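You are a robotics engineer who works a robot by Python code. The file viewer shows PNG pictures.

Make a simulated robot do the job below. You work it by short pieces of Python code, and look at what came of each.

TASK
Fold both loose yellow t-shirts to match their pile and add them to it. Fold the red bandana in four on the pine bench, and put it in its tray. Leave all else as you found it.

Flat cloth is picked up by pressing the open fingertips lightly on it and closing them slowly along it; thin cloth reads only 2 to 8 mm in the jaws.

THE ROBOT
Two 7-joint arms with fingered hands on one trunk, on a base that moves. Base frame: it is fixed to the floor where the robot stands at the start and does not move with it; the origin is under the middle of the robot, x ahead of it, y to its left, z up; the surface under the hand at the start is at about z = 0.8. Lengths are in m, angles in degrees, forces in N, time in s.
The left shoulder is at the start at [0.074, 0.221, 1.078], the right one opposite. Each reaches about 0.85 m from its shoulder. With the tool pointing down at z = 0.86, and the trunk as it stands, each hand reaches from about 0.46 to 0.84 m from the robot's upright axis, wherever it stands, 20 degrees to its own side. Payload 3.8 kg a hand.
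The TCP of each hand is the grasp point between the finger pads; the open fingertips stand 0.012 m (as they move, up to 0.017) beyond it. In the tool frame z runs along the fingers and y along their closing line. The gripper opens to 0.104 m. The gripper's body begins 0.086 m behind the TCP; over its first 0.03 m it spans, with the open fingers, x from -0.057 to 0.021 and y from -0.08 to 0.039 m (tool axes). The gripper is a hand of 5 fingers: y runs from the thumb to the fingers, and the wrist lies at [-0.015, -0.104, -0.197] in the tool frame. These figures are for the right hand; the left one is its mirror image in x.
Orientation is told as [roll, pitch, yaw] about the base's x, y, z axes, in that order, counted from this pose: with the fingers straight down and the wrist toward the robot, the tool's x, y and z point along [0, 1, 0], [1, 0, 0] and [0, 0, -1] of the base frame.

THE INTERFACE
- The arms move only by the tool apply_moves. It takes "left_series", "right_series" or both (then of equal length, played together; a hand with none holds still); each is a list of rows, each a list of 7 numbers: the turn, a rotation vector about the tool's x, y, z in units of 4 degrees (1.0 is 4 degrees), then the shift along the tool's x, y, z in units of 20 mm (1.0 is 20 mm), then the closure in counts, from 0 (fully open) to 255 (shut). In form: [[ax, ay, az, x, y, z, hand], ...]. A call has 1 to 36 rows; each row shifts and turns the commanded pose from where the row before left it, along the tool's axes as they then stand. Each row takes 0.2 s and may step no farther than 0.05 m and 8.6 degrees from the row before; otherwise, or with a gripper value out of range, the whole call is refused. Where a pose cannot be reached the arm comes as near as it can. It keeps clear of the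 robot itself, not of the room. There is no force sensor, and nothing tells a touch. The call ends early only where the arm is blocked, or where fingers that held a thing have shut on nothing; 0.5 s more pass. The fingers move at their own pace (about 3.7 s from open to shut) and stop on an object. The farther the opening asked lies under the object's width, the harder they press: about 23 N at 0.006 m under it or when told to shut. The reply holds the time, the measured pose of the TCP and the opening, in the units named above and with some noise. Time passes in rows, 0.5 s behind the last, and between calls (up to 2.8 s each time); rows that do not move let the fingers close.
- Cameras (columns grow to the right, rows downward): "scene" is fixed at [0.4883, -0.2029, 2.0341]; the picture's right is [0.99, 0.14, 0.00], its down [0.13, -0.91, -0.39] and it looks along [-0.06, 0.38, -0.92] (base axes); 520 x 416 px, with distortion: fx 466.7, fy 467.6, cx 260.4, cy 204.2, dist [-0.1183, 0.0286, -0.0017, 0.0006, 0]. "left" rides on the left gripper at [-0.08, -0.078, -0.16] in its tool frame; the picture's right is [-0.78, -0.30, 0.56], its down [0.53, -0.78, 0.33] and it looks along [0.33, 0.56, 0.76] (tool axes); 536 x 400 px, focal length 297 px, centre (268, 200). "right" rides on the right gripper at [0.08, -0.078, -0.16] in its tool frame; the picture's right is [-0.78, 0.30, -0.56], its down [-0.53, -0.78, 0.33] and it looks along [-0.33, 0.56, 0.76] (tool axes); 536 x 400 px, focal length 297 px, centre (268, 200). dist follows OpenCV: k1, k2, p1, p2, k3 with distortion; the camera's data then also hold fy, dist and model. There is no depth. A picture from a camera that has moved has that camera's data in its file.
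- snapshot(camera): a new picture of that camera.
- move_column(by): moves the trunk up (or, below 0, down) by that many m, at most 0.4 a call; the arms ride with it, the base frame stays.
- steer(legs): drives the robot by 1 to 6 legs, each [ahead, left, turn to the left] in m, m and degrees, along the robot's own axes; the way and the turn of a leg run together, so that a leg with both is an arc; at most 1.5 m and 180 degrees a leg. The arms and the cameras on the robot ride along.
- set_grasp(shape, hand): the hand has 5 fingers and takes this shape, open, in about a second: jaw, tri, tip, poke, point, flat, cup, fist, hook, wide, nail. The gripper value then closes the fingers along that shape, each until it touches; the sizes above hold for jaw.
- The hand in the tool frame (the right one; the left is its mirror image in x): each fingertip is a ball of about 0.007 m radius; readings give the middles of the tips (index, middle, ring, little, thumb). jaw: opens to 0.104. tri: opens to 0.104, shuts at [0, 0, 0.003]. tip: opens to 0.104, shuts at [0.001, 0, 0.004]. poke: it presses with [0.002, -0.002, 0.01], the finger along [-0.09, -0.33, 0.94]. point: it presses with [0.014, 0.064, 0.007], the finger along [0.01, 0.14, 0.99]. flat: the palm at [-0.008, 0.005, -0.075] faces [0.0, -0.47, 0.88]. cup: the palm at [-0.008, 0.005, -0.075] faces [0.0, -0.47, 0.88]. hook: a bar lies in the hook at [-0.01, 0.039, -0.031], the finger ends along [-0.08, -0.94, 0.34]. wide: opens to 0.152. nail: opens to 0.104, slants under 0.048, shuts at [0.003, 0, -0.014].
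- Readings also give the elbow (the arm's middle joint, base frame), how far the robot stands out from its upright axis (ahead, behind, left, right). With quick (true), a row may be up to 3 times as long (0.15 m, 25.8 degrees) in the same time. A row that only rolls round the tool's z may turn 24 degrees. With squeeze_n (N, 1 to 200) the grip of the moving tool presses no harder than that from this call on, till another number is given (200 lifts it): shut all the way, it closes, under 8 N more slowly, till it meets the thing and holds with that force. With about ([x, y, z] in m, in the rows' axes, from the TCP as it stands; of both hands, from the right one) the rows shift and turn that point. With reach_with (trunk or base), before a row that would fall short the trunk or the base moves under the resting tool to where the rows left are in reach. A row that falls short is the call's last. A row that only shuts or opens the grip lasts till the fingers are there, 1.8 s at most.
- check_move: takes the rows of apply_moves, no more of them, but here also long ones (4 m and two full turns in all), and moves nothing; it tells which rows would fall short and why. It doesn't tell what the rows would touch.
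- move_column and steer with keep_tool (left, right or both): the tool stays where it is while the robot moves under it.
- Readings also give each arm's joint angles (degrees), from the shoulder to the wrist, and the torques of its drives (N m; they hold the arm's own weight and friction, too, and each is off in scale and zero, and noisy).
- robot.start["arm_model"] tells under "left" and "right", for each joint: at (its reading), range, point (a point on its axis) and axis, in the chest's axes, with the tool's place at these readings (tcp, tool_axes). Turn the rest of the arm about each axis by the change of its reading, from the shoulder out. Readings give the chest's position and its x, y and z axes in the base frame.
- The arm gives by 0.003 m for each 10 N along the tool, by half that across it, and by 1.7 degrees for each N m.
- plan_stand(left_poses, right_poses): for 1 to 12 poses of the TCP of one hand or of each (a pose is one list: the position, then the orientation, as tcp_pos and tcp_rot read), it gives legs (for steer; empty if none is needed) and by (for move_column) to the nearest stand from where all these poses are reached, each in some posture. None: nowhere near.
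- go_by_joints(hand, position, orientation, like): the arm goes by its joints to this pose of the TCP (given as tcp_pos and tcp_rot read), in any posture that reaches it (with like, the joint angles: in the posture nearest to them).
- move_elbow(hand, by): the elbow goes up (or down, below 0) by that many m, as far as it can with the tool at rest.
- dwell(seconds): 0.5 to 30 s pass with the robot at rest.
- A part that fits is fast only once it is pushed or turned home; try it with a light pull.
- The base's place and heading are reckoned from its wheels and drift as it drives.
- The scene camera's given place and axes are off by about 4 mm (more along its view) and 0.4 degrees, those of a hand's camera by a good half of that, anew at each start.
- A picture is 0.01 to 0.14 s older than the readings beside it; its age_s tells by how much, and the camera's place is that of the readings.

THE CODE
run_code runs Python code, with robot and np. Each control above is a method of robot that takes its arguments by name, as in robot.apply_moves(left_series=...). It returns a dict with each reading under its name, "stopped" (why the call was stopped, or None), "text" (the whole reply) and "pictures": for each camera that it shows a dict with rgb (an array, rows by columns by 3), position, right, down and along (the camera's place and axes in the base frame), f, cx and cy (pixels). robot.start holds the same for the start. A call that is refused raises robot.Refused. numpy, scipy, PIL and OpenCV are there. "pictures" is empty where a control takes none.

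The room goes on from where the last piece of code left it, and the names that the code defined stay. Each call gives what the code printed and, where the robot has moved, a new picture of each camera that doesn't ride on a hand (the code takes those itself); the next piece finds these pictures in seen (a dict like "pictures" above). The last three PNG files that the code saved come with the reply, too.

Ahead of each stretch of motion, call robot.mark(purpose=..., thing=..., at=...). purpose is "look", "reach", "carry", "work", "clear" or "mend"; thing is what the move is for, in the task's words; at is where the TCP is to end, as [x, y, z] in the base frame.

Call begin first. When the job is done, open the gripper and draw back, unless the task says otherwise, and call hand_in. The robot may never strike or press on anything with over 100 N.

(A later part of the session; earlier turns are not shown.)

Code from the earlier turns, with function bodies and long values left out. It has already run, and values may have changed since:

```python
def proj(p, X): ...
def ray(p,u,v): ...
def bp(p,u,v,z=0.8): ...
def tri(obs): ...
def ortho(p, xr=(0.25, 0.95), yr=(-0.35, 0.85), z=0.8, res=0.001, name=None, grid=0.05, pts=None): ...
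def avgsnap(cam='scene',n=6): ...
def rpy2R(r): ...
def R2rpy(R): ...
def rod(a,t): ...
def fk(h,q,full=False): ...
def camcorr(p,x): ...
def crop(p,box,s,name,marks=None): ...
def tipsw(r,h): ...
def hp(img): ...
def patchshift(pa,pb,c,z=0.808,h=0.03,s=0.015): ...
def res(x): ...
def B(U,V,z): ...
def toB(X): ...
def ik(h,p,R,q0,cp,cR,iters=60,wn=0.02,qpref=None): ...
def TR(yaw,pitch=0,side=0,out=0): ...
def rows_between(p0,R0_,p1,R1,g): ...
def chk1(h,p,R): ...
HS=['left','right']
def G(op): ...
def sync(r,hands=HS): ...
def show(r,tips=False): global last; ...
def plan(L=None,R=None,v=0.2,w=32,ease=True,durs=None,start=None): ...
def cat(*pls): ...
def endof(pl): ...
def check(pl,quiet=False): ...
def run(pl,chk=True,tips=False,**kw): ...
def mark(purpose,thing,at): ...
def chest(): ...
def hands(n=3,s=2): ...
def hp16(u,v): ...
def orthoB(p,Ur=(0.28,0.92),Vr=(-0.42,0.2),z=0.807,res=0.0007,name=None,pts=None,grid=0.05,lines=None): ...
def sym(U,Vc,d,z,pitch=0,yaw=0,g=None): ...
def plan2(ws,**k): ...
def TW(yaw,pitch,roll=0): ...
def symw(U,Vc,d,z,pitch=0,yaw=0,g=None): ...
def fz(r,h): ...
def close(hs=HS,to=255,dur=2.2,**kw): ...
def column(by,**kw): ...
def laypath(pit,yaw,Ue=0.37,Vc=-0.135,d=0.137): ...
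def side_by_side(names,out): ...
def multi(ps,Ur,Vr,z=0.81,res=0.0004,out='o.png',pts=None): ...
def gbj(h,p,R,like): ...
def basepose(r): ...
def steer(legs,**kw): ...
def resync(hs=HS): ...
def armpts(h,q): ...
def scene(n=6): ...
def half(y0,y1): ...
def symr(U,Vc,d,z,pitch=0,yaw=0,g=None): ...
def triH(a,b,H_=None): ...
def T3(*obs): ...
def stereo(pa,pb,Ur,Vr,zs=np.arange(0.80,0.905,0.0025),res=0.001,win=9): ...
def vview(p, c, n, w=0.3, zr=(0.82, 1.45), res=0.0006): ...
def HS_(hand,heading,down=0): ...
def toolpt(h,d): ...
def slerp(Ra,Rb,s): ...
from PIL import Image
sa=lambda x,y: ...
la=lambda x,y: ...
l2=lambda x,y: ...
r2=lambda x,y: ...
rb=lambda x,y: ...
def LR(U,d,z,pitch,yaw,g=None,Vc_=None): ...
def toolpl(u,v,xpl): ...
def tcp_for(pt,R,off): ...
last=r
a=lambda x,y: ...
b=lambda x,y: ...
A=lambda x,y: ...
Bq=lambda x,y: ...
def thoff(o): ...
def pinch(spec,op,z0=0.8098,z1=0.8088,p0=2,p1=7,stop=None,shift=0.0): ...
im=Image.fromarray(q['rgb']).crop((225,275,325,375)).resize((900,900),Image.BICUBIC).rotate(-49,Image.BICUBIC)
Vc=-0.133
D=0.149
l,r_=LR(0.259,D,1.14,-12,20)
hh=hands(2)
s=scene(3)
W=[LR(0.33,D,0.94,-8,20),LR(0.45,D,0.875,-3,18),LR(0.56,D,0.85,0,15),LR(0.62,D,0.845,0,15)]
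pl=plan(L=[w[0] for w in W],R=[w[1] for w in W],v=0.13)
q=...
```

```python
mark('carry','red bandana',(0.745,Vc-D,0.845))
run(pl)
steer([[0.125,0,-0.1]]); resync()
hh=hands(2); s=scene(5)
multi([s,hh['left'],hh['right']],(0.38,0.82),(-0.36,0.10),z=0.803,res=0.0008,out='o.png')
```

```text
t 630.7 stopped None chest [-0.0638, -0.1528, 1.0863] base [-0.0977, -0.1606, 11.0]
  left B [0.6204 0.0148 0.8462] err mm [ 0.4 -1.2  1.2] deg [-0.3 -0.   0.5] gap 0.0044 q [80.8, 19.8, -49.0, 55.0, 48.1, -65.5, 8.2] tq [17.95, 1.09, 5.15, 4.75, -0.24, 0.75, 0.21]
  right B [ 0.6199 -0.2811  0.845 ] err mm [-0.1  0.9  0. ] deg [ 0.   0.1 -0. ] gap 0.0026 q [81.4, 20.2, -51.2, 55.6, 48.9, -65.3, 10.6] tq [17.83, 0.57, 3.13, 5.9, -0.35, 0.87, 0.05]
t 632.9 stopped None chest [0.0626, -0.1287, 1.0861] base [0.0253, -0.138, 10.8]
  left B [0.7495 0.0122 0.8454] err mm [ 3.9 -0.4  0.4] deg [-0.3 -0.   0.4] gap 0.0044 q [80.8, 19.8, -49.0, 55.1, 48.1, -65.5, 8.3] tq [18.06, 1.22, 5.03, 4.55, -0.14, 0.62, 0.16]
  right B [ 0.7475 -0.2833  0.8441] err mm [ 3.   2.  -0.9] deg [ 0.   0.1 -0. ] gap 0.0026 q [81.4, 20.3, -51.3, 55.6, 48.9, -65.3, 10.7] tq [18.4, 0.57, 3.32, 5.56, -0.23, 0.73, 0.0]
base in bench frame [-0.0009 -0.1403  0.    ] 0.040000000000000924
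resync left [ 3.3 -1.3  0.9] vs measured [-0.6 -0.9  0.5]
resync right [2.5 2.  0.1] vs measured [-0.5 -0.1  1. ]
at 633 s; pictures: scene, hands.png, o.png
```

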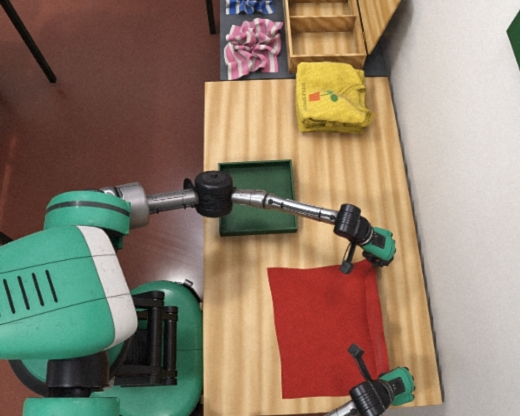

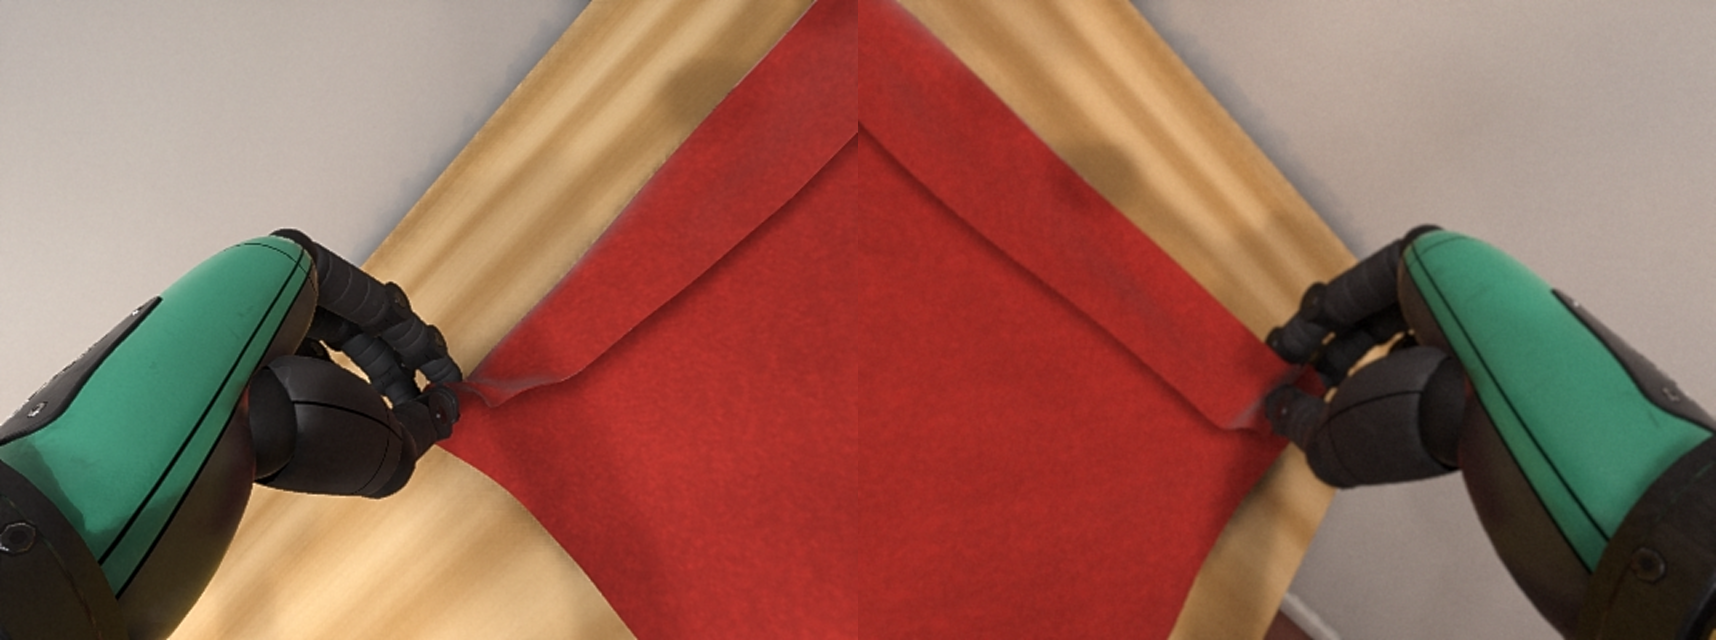

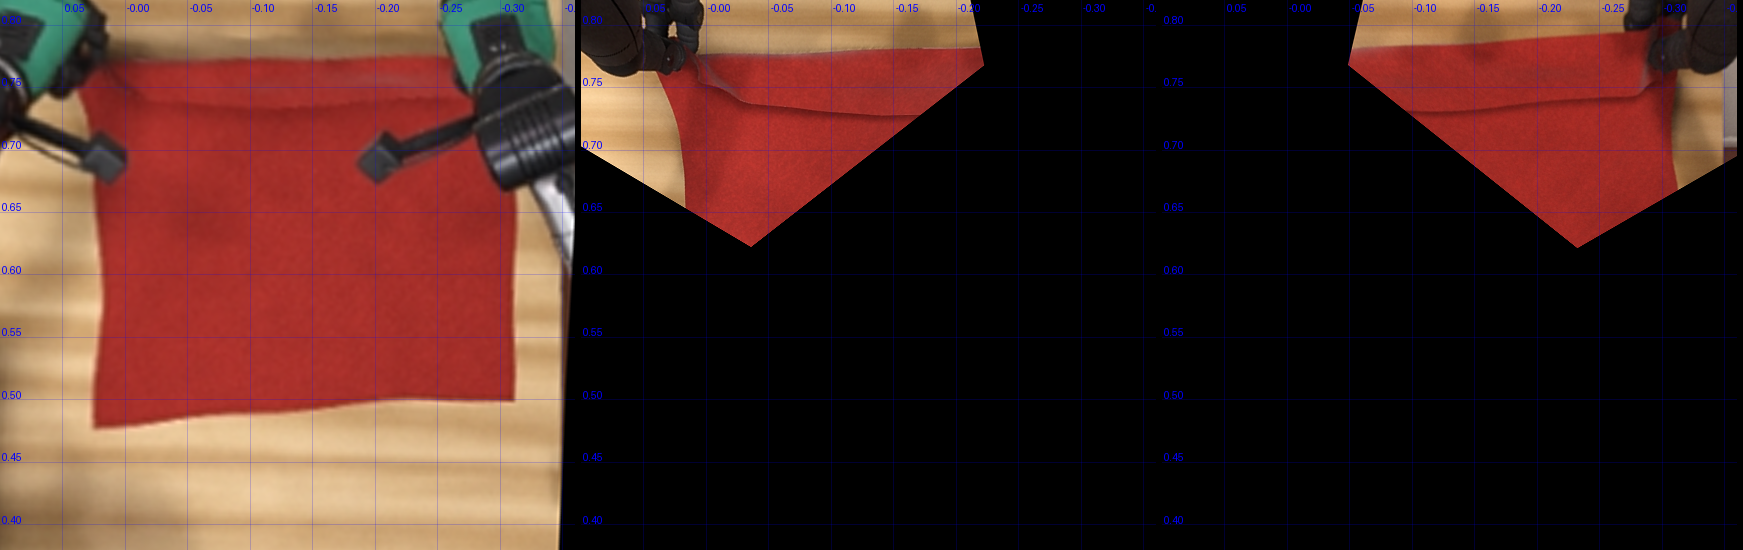

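```python
mark('work','red bandana',(0.514,0.008,0.815))
pl=plan(L=[((0.69,0.011,0.888),TW(-18,0),None),((0.625,0.010,0.915),TW(-22,0),None),((0.56,0.009,0.875),TW(-25,0),None),((0.52,0.008,0.842),TW(-26,0),None)],
        R=[((0.70,-0.284,0.88),TW(20,0),None),((0.645,-0.285,0.90),TW(26,0),None),((0.59,-0.286,0.868),TW(31,0),None),((0.556,-0.286,0.842),TW(33,0),None)],v=0.12)
run(pl)
hh=hands(3); s=scene(5)
multi([s,hh['left'],hh['right']],(0.42,0.72),(-0.36,0.08),z=0.803,res=0.00075,out='o.png')
```

```text
t 636.1 stopped None chest [0.0618, -0.1287, 1.0862] base [0.0253, -0.138, 10.8]
  left B [0.52   0.0101 0.8408] err mm [ 0.   2.1 -1.2] deg [-0.5  0.1  0.4] gap 0.0044 q [54.1, 53.0, -42.2, 121.0, 52.3, -73.8, 26.0] tq [11.59, 3.45, 7.02, 2.57, -0.25, 0.46, 0.11]
  right B [ 0.5557 -0.2861  0.8415] err mm [-0.3 -0.1 -0.5] deg [-0.1  0.1  0.1] gap 0.0026 q [59.8, 49.8, -45.0, 110.7, 59.1, -71.1, 14.1] tq [12.36, 2.86, 5.48, 4.2, -0.19, 0.67, -0.01]
at 636 s; pictures: scene, hands.png, o.png
```

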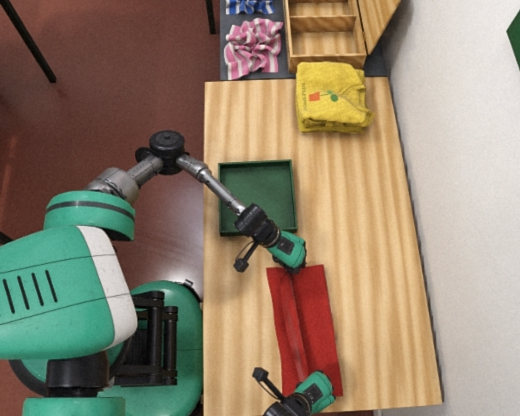

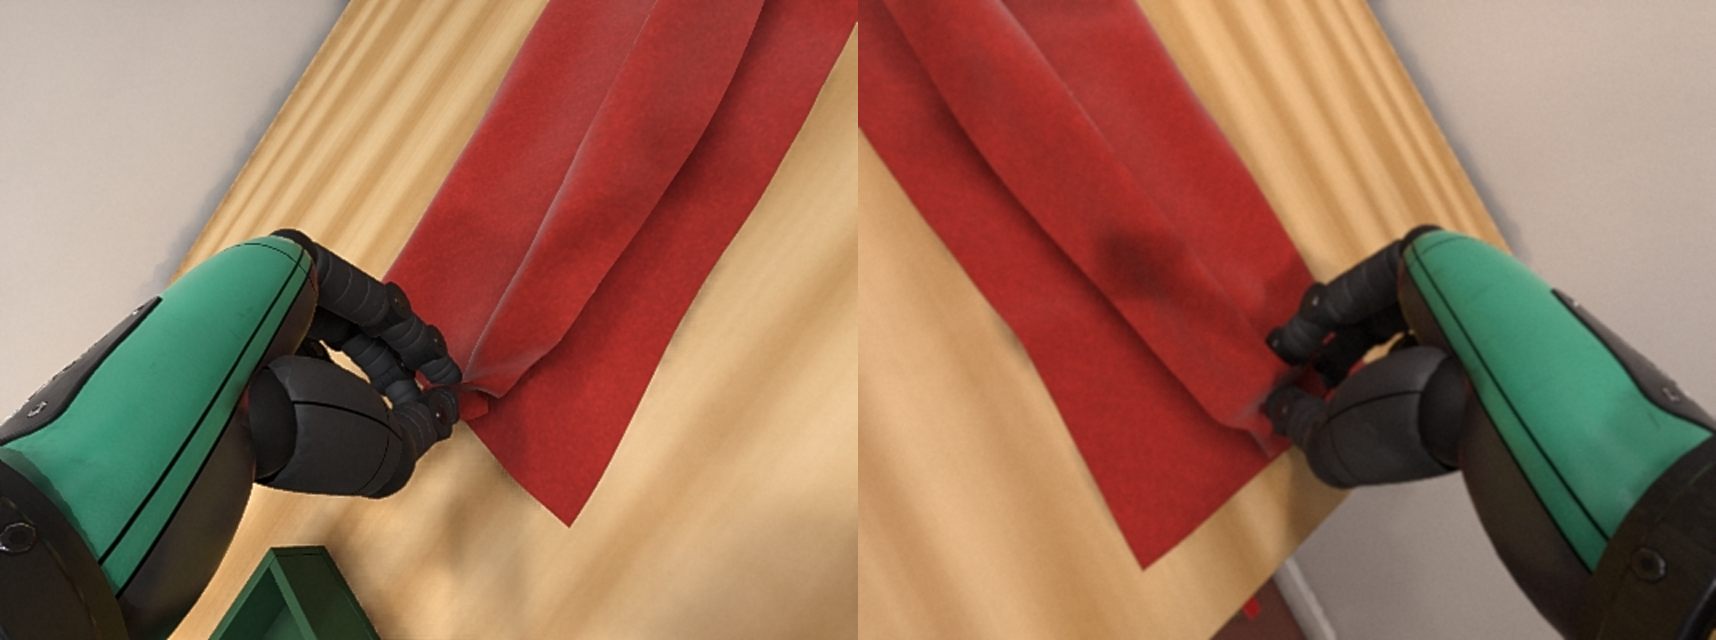

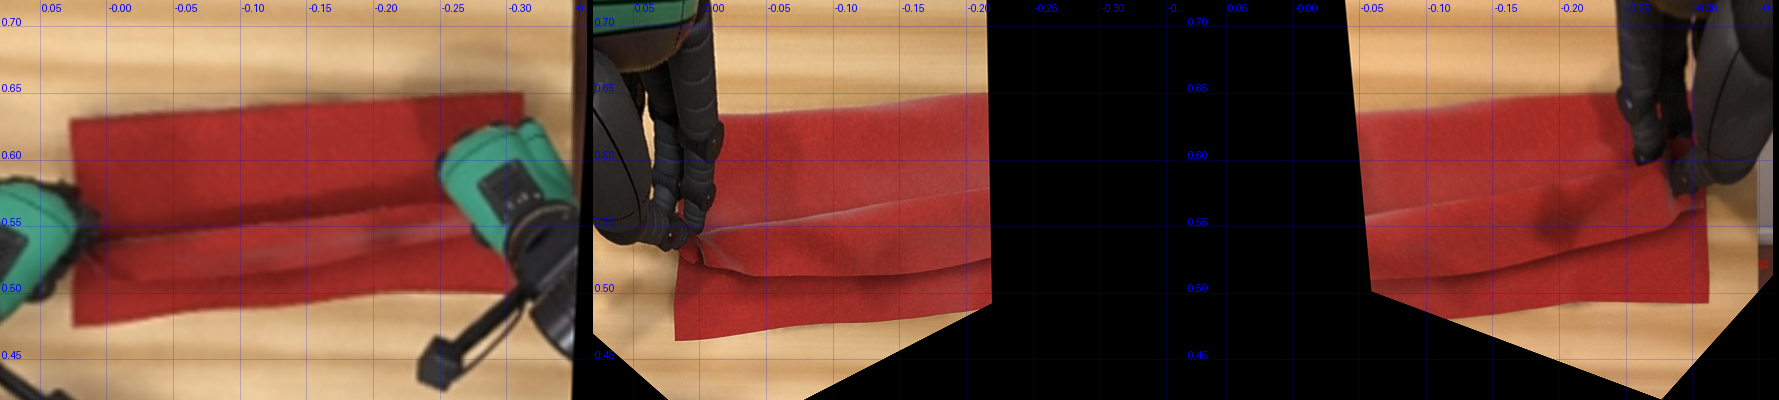

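```python
mark('work','red bandana',(0.503,0.005,0.815))
yl,yr=-26,33
cl=np.array([np.cos(np.radians(yl)),np.sin(np.radians(yl)),0]); cr=np.array([np.cos(np.radians(yr)),np.sin(np.radians(yr)),0])
PL=np.array([0.503,0.004,0.8155]); PR=np.array([0.540,-0.285,0.8155])
p1=plan(L=[((0.505,0.007,0.836),TW(yl,1),None),(tuple(PL),TW(yl,3),None)],R=[((0.542,-0.286,0.836),TW(yr,1),None),(tuple(PR),TW(yr,3),None)],v=0.06)
run(p1,tips=True)
hh=hands(3); s=scene(5)
multi([s,hh['left'],hh['right']],(0.42,0.72),(-0.36,0.08),z=0.805,res=0.00075,out='o.png')
```

```text
t 637.9 stopped None chest [0.0617, -0.1287, 1.0861] base [0.0253, -0.138, 10.8]
  left B [0.5027 0.0062 0.8141] err mm [-0.3  2.2 -1.4] deg [-0.2  0.1  0.3] gap 0.0042 q [47.5, 56.2, -42.6, 125.4, 46.8, -67.6, 29.3] tq [10.32, 5.17, 6.59, 3.19, -0.27, 0.41, 0.16]
     tips [[-0.0064, 0.0118, 0.0042], [0.0102, 0.0056, 0.0022], [0.0275, 0.0054, -0.0001], [0.0436, 0.0067, -0.0131], [-0.0021, 0.0, -0.0005]]
  right B [ 0.5395 -0.285   0.8152] err mm [-0.5 -0.  -0.3] deg [-0.   0.2  0.1] gap 0.0024 q [53.2, 53.4, -44.7, 115.4, 55.5, -64.1, 16.2] tq [11.08, 3.53, 5.16, 4.44, -0.36, 0.75, 0.02]
     tips [[0.009, 0.0069, 0.0031], [-0.011, 0.0093, 0.0027], [-0.0274, 0.004, -0.0001], [-0.0434, 0.006, -0.0114], [-0.001, 0.0013, -0.0005]]
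at 638 s; pictures: scene, hands.png, o.png
```

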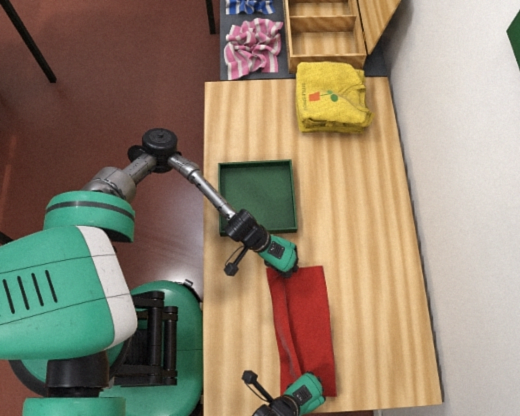

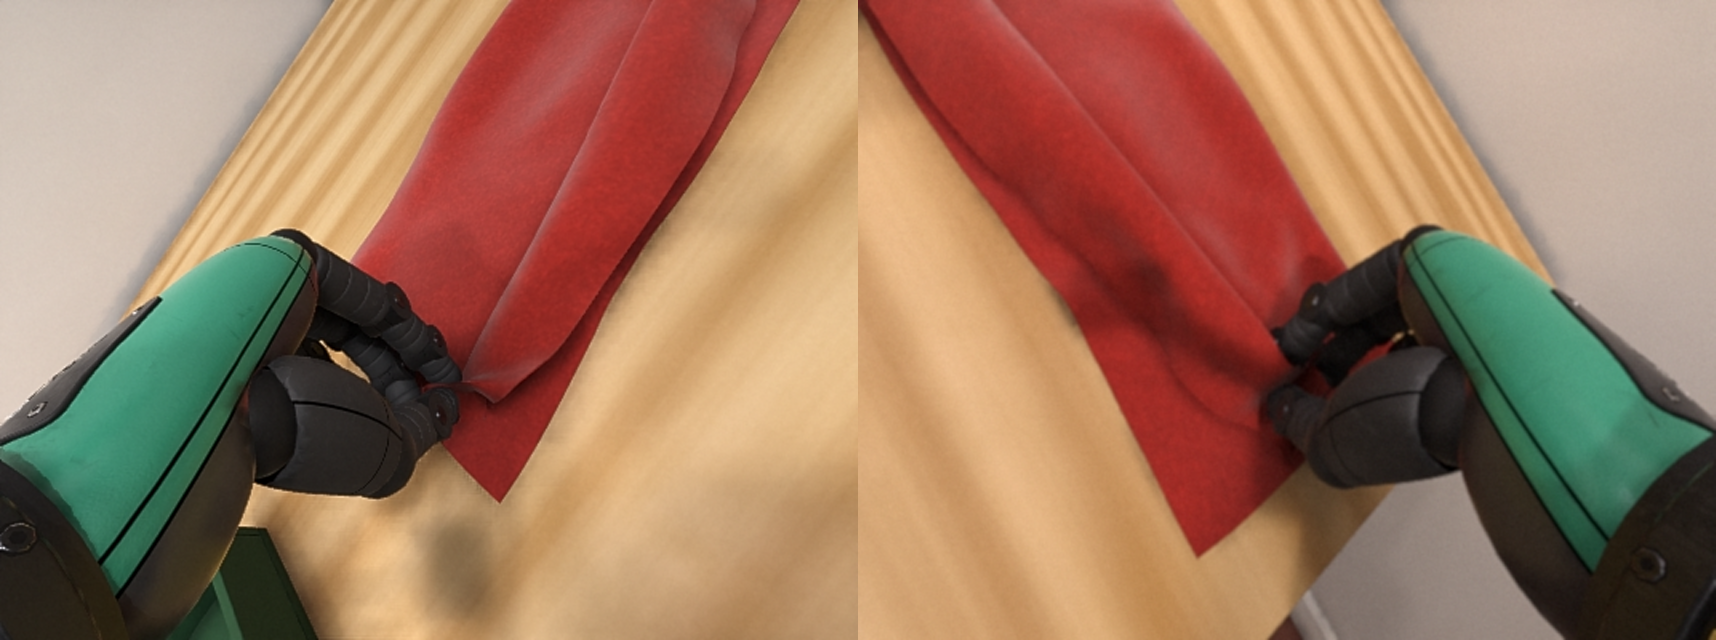

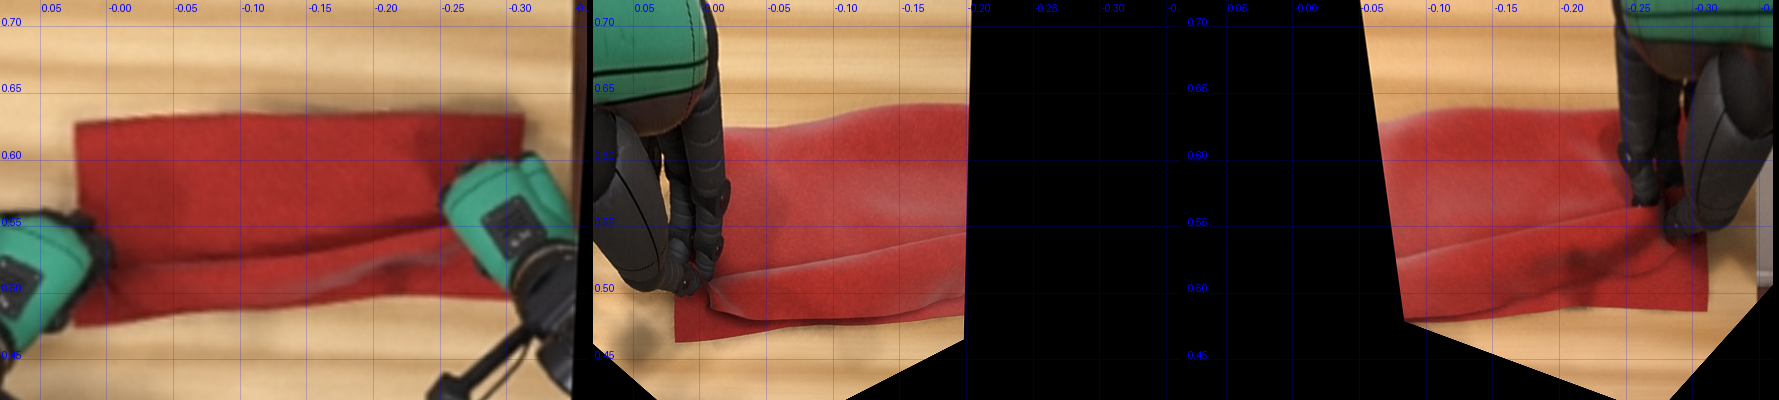

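```python
RLo=TW(-18,3); RRo=TW(25,3)
oL=tcp_for((0.470,0.0125,0.809),RLo,thoff(0.032)); oR=tcp_for((0.494,-0.3045,0.809),RRo,thoff(0.046))
print(oL,oR)
mark('clear','red bandana',(oL[0],oL[1],0.85))
p1=plan(L=[((0.502,0.004,0.8138),None,250),(oL,RLo,G(0.032))],R=[((0.539,-0.285,0.8138),None,250),(oR,RRo,G(0.046))],durs=[0.2,1.8],ease=False)
p2=plan(L=[((oL[0],oL[1],0.83),None,None),((oL[0],oL[1]+0.005,0.865),TW(-30,3),None)],R=[((oR[0],oR[1],0.83),None,None),((oR[0]+0.01,oR[1]+0.02,0.865),TW(30,3),None)],start=endof(p1),v=0.1)
run(cat(p1,p2),tips=True)
hh=hands(3); s=scene(5)
multi([s,hh['left'],hh['right']],(0.42,0.72),(-0.36,0.08),z=0.805,res=0.00075,out='o.png')
```

```text
(np.float64(0.4935945048031642), np.float64(0.004833680666590037), np.float64(0.8133042875103373)) (np.float64(0.5228198057047565), np.float64(-0.29106110389333295), np.float64(0.8136706392040379))
t 641.5 stopped None chest [0.0619, -0.1288, 1.0862] base [0.0253, -0.138, 10.8]
  left B [0.494  0.0127 0.8643] err mm [ 0.4  2.9 -0.7] deg [-0.5  0.4  0.5] gap 0.0319 q [50.7, 58.8, -37.4, 128.2, 56.5, -71.2, 24.3] tq [10.01, 4.81, 6.66, 2.12, -0.22, 0.76, 0.12]
     tips [[-0.006, 0.023, 0.0034], [0.0115, 0.0236, 0.004], [0.027, 0.0241, 0.0009], [0.0432, 0.0254, -0.012], [0.0002, -0.0241, 0.0033]]
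  right B [ 0.5325 -0.2712  0.8649] err mm [-0.3 -0.1 -0.1] deg [-0.1  0.2  0.1] gap 0.0469 q [57.8, 51.2, -42.5, 119.3, 55.2, -73.0, 22.8] tq [11.61, 2.49, 4.87, 4.07, -0.46, 0.79, 0.05]
     tips [[0.006, 0.0299, 0.0039], [-0.0107, 0.0291, 0.0042], [-0.028, 0.031, -0.0003], [-0.0438, 0.0318, -0.0118], [0.0001, -0.0305, 0.0027]]
at 642 s; pictures: scene, hands.png, o.png
```

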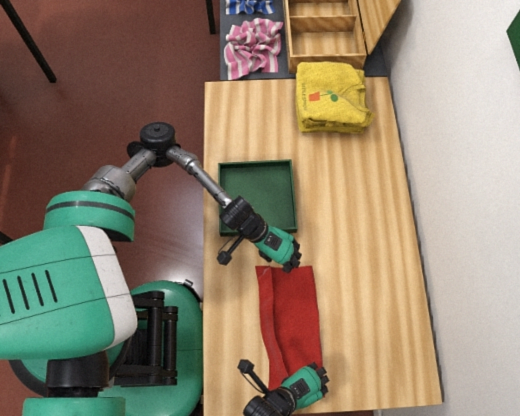

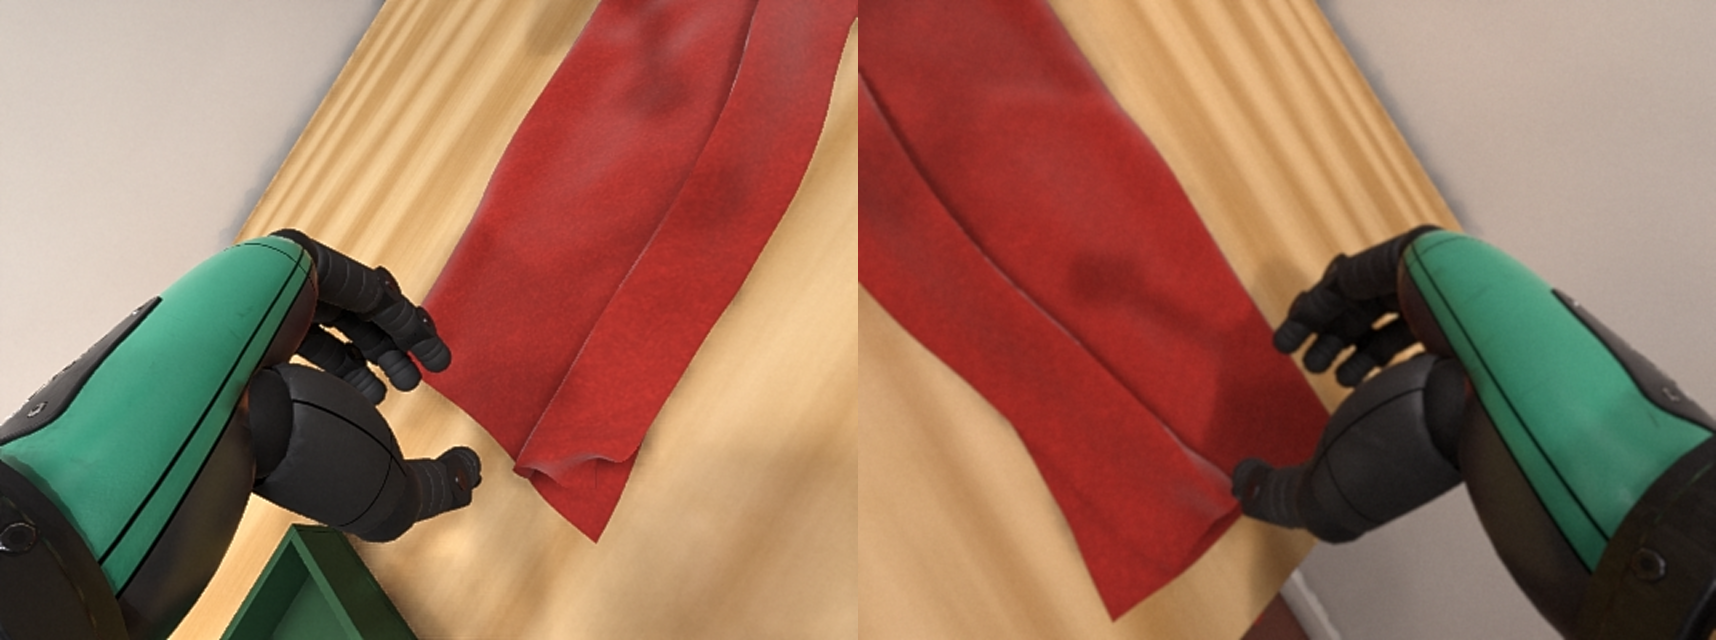

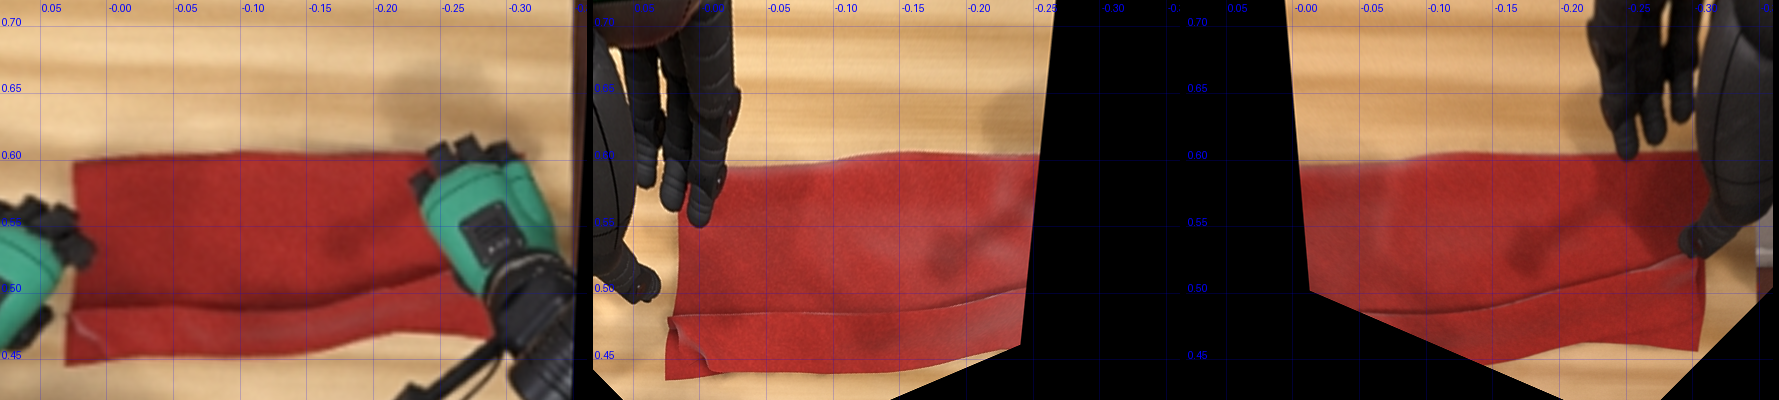

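```python
hh=hands(8); s=scene(10)
crop(hh['left'],(290,240,430,350),9,'a.png'); crop(hh['right'],(110,250,270,400),7,'b.png'); crop(s,(245,255,335,405),8,'c.png')
```

```text
at 642 s; pictures: a.png, b.png, c.png
```

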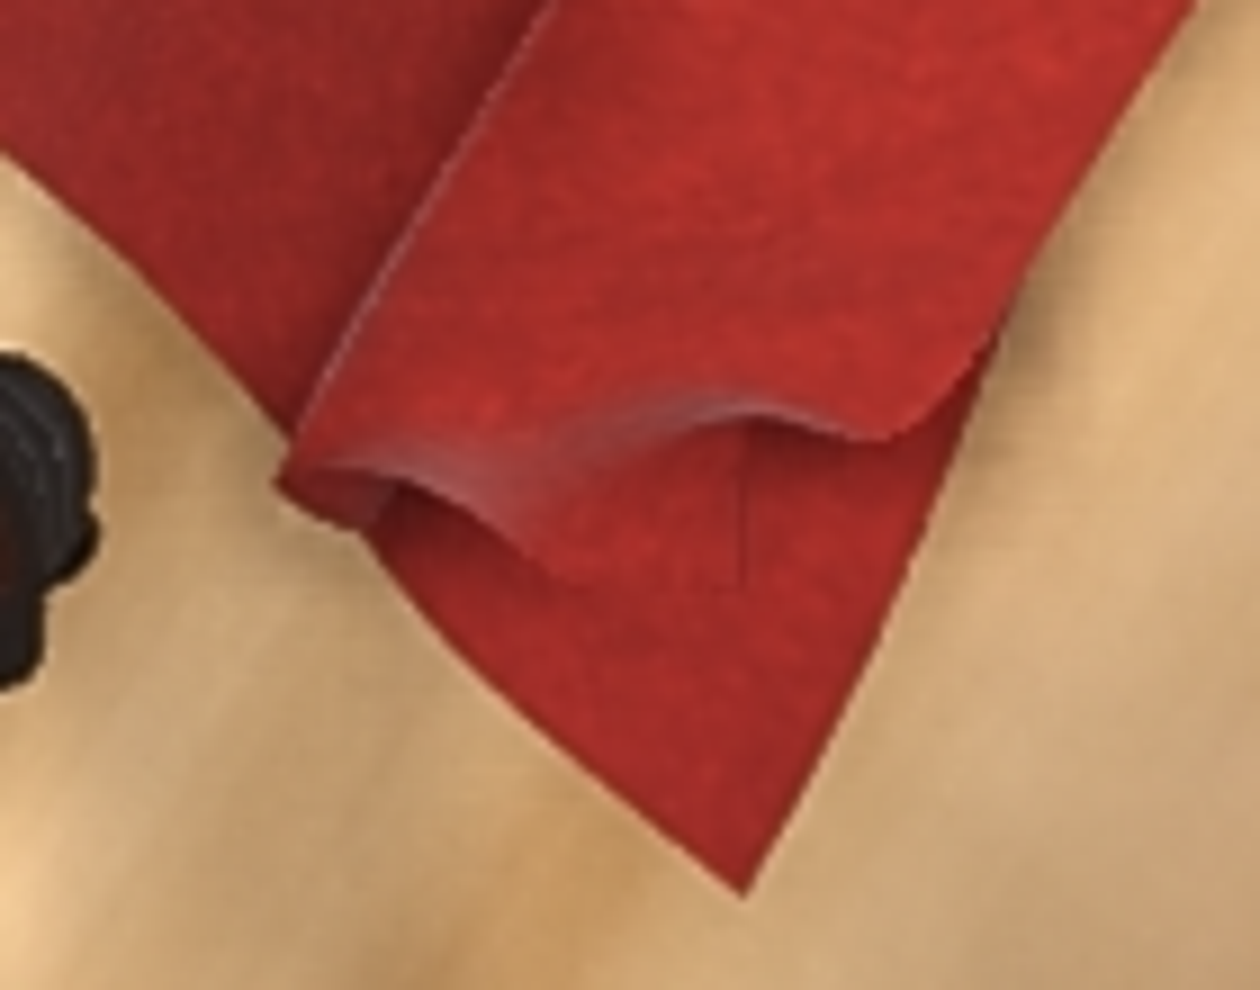

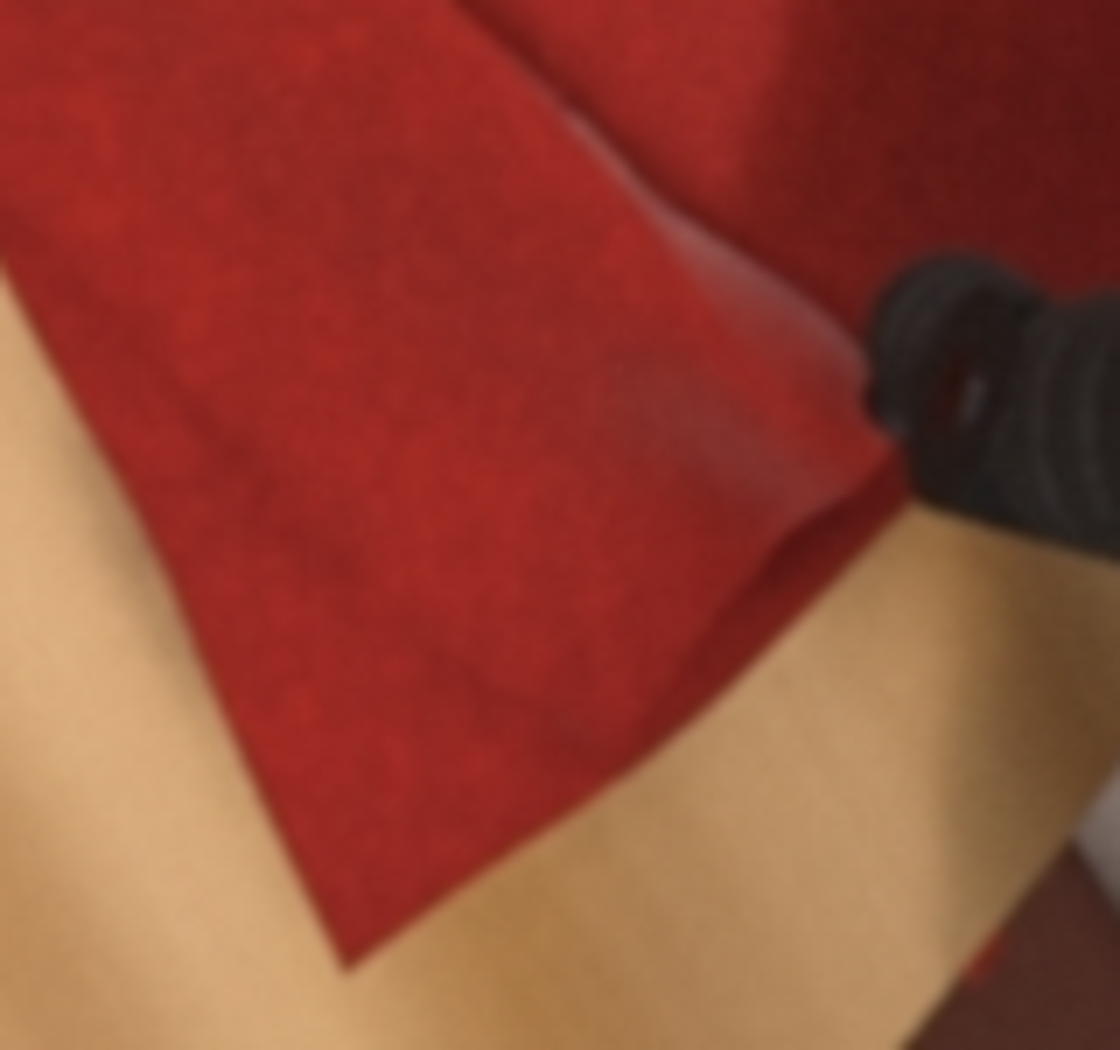

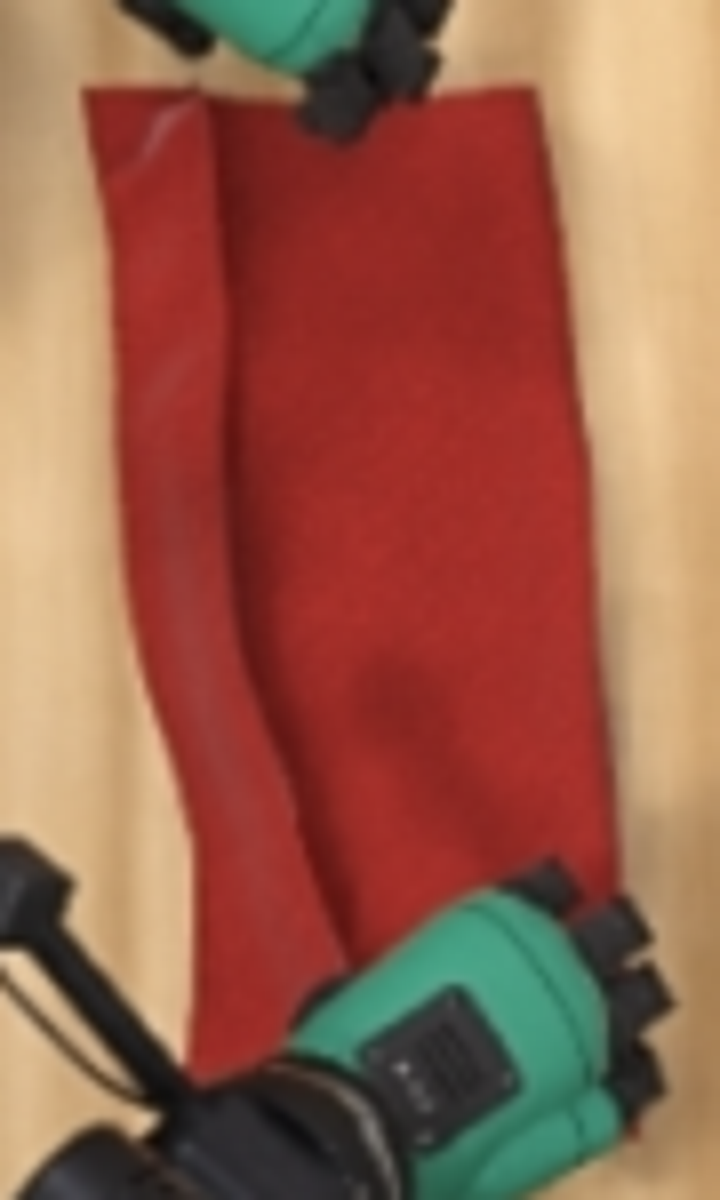

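```python
def fioff(o): return (0,o/2+0.007,0.004)
RLs=TW(-5,-14); RRs=TW(14,-12); zf=0.8138
aL=tcp_for((0.503,-0.018,zf),RLs,fioff(0.032)); bL=tcp_for((0.448,-0.013,zf),RLs,fioff(0.032))
aR=tcp_for((0.536,-0.259,zf),RRs,fioff(0.046)); bR=tcp_for((0.480,-0.270,zf),RRs,fioff(0.046))
up=lambda p,dz,du=0,dv=0:(p[0]+du,p[1]+dv,p[2]+dz)
mark('mend','red bandana',bL)
p1=plan(L=[(up(aL,0.018,0.004),RLs,None),(aL,None,None)],R=[(up(aR,0.018,0.004),RRs,None),(aR,None,None)],v=0.08)
p2=plan(L=[(bL,None,None),(up(bL,0.04,-0.002),TW(-15,-8),None)],R=[(bR,None,None),(up(bR,0.04,-0.002),TW(20,-6),None)],v=0.05,start=endof(p1))
pl=cat(p1,p2); check(pl)
for h in HS:
    q,e=ik(h,pl[h]['p'][-6],pl[h]['R'][-6],last[h+'_joint angles'],*chest()); print(h,np.round(q),armpts(h,q)[1])
```

```text
check 22 rows: every row is in reach
left [  53.   47.  -46.  132.   47. -100.   56.] [0.23  0.283 0.928]
right [ 56.  51. -47. 128.  51. -91.  45.] [ 0.227 -0.573  0.944]
at 642 s; pictures: scene
```

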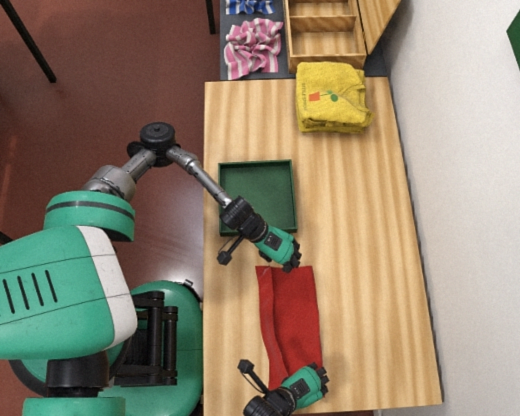

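```python
run(pl,tips=True)
hh=hands(4); s=scene(6)
multi([s,hh['left'],hh['right']],(0.38,0.66),(-0.36,0.08),z=0.805,res=0.00075,out='o.png')
```

```text
t 646.3 stopped None chest [0.062, -0.1287, 1.0857] base [0.0253, -0.138, 10.8]
  left B [ 0.4242 -0.0081  0.8611] err mm [-0.5  3.  -2.1] deg [-0.2  0.3  0.3] gap 0.0319 q [55.4, 52.2, -42.9, 137.0, 51.3, -95.2, 48.5] tq [10.1, 2.49, 5.98, 2.52, -0.4, 0.27, 0.21]
     tips [[-0.006, 0.023, 0.0034], [0.0115, 0.0236, 0.004], [0.027, 0.0241, 0.0009], [0.0432, 0.0254, -0.012], [0.0002, -0.0241, 0.0033]]
  right B [ 0.4499 -0.2777  0.8626] err mm [-0.5 -0.8 -1.3] deg [-0.2  0.1  0.1] gap 0.0469 q [56.7, 55.4, -43.0, 133.2, 54.4, -87.6, 41.3] tq [9.86, 2.61, 4.49, 3.22, -0.48, 0.55, 0.02]
     tips [[0.006, 0.0299, 0.0039], [-0.0107, 0.0291, 0.0042], [-0.028, 0.031, -0.0003], [-0.0438, 0.0318, -0.0118], [0.0001, -0.0305, 0.0027]]
at 646 s; pictures: scene, hands.png, o.png
```

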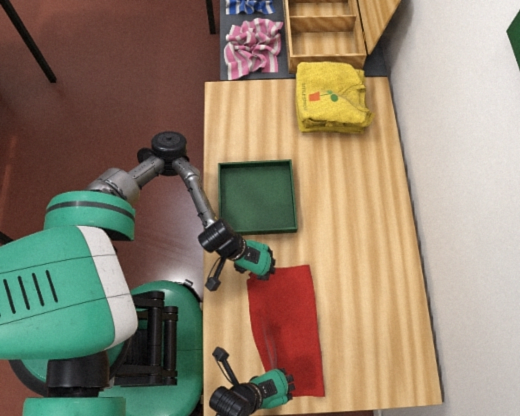

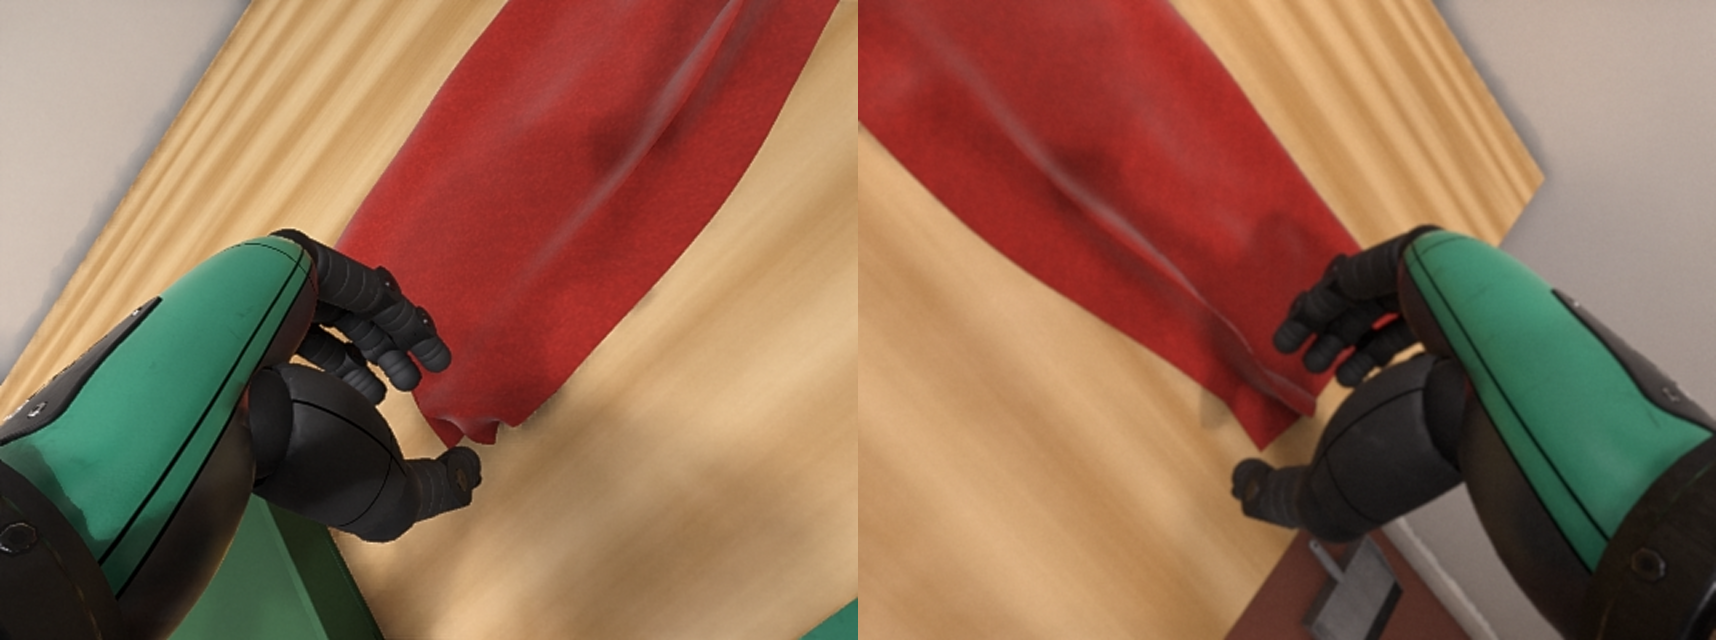

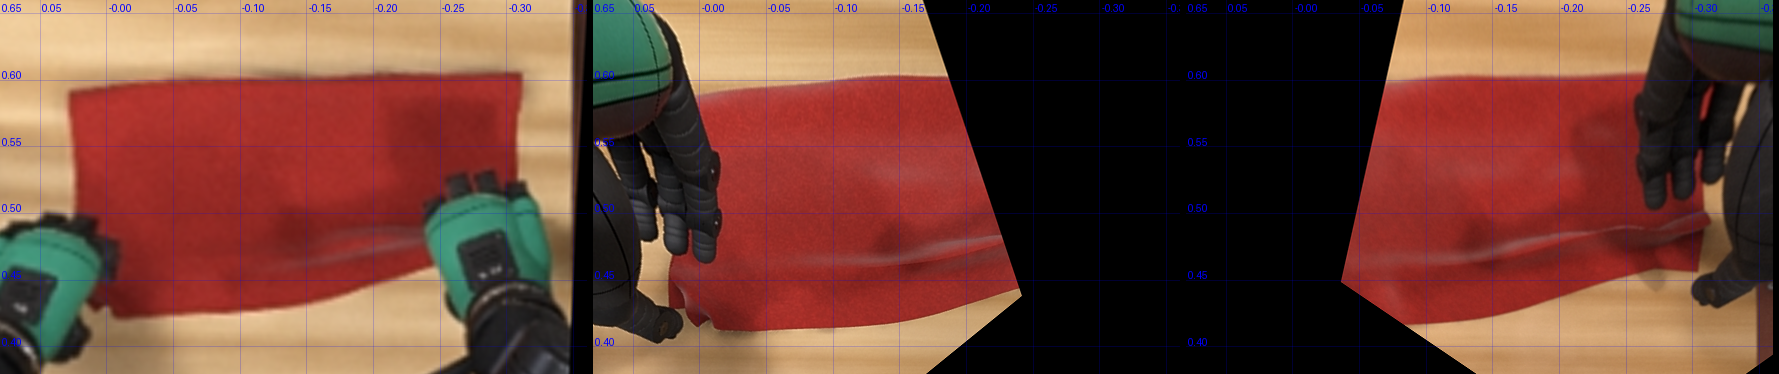

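```python
hh=hands(10)
def enh(p,box,sc,name):
    im=np.array(Image.fromarray(p['rgb']).crop(box)).astype(float)
    g=np.clip((im[...,0]-50)*255/130,0,255); g=np.where(im[...,1]>90,255,g)
    Image.fromarray(g.astype(np.uint8)).resize((g.shape[1]*sc,g.shape[0]*sc),Image.BICUBIC).save(name)
crop(hh['left'],(240,200,380,300),9,'a.png'); crop(hh['right'],(150,150,310,300),7,'b.png'); enh(hh['right'],(100,100,310,300),5,'c.png')
```

```text
at 646 s; pictures: a.png, b.png, c.png
```

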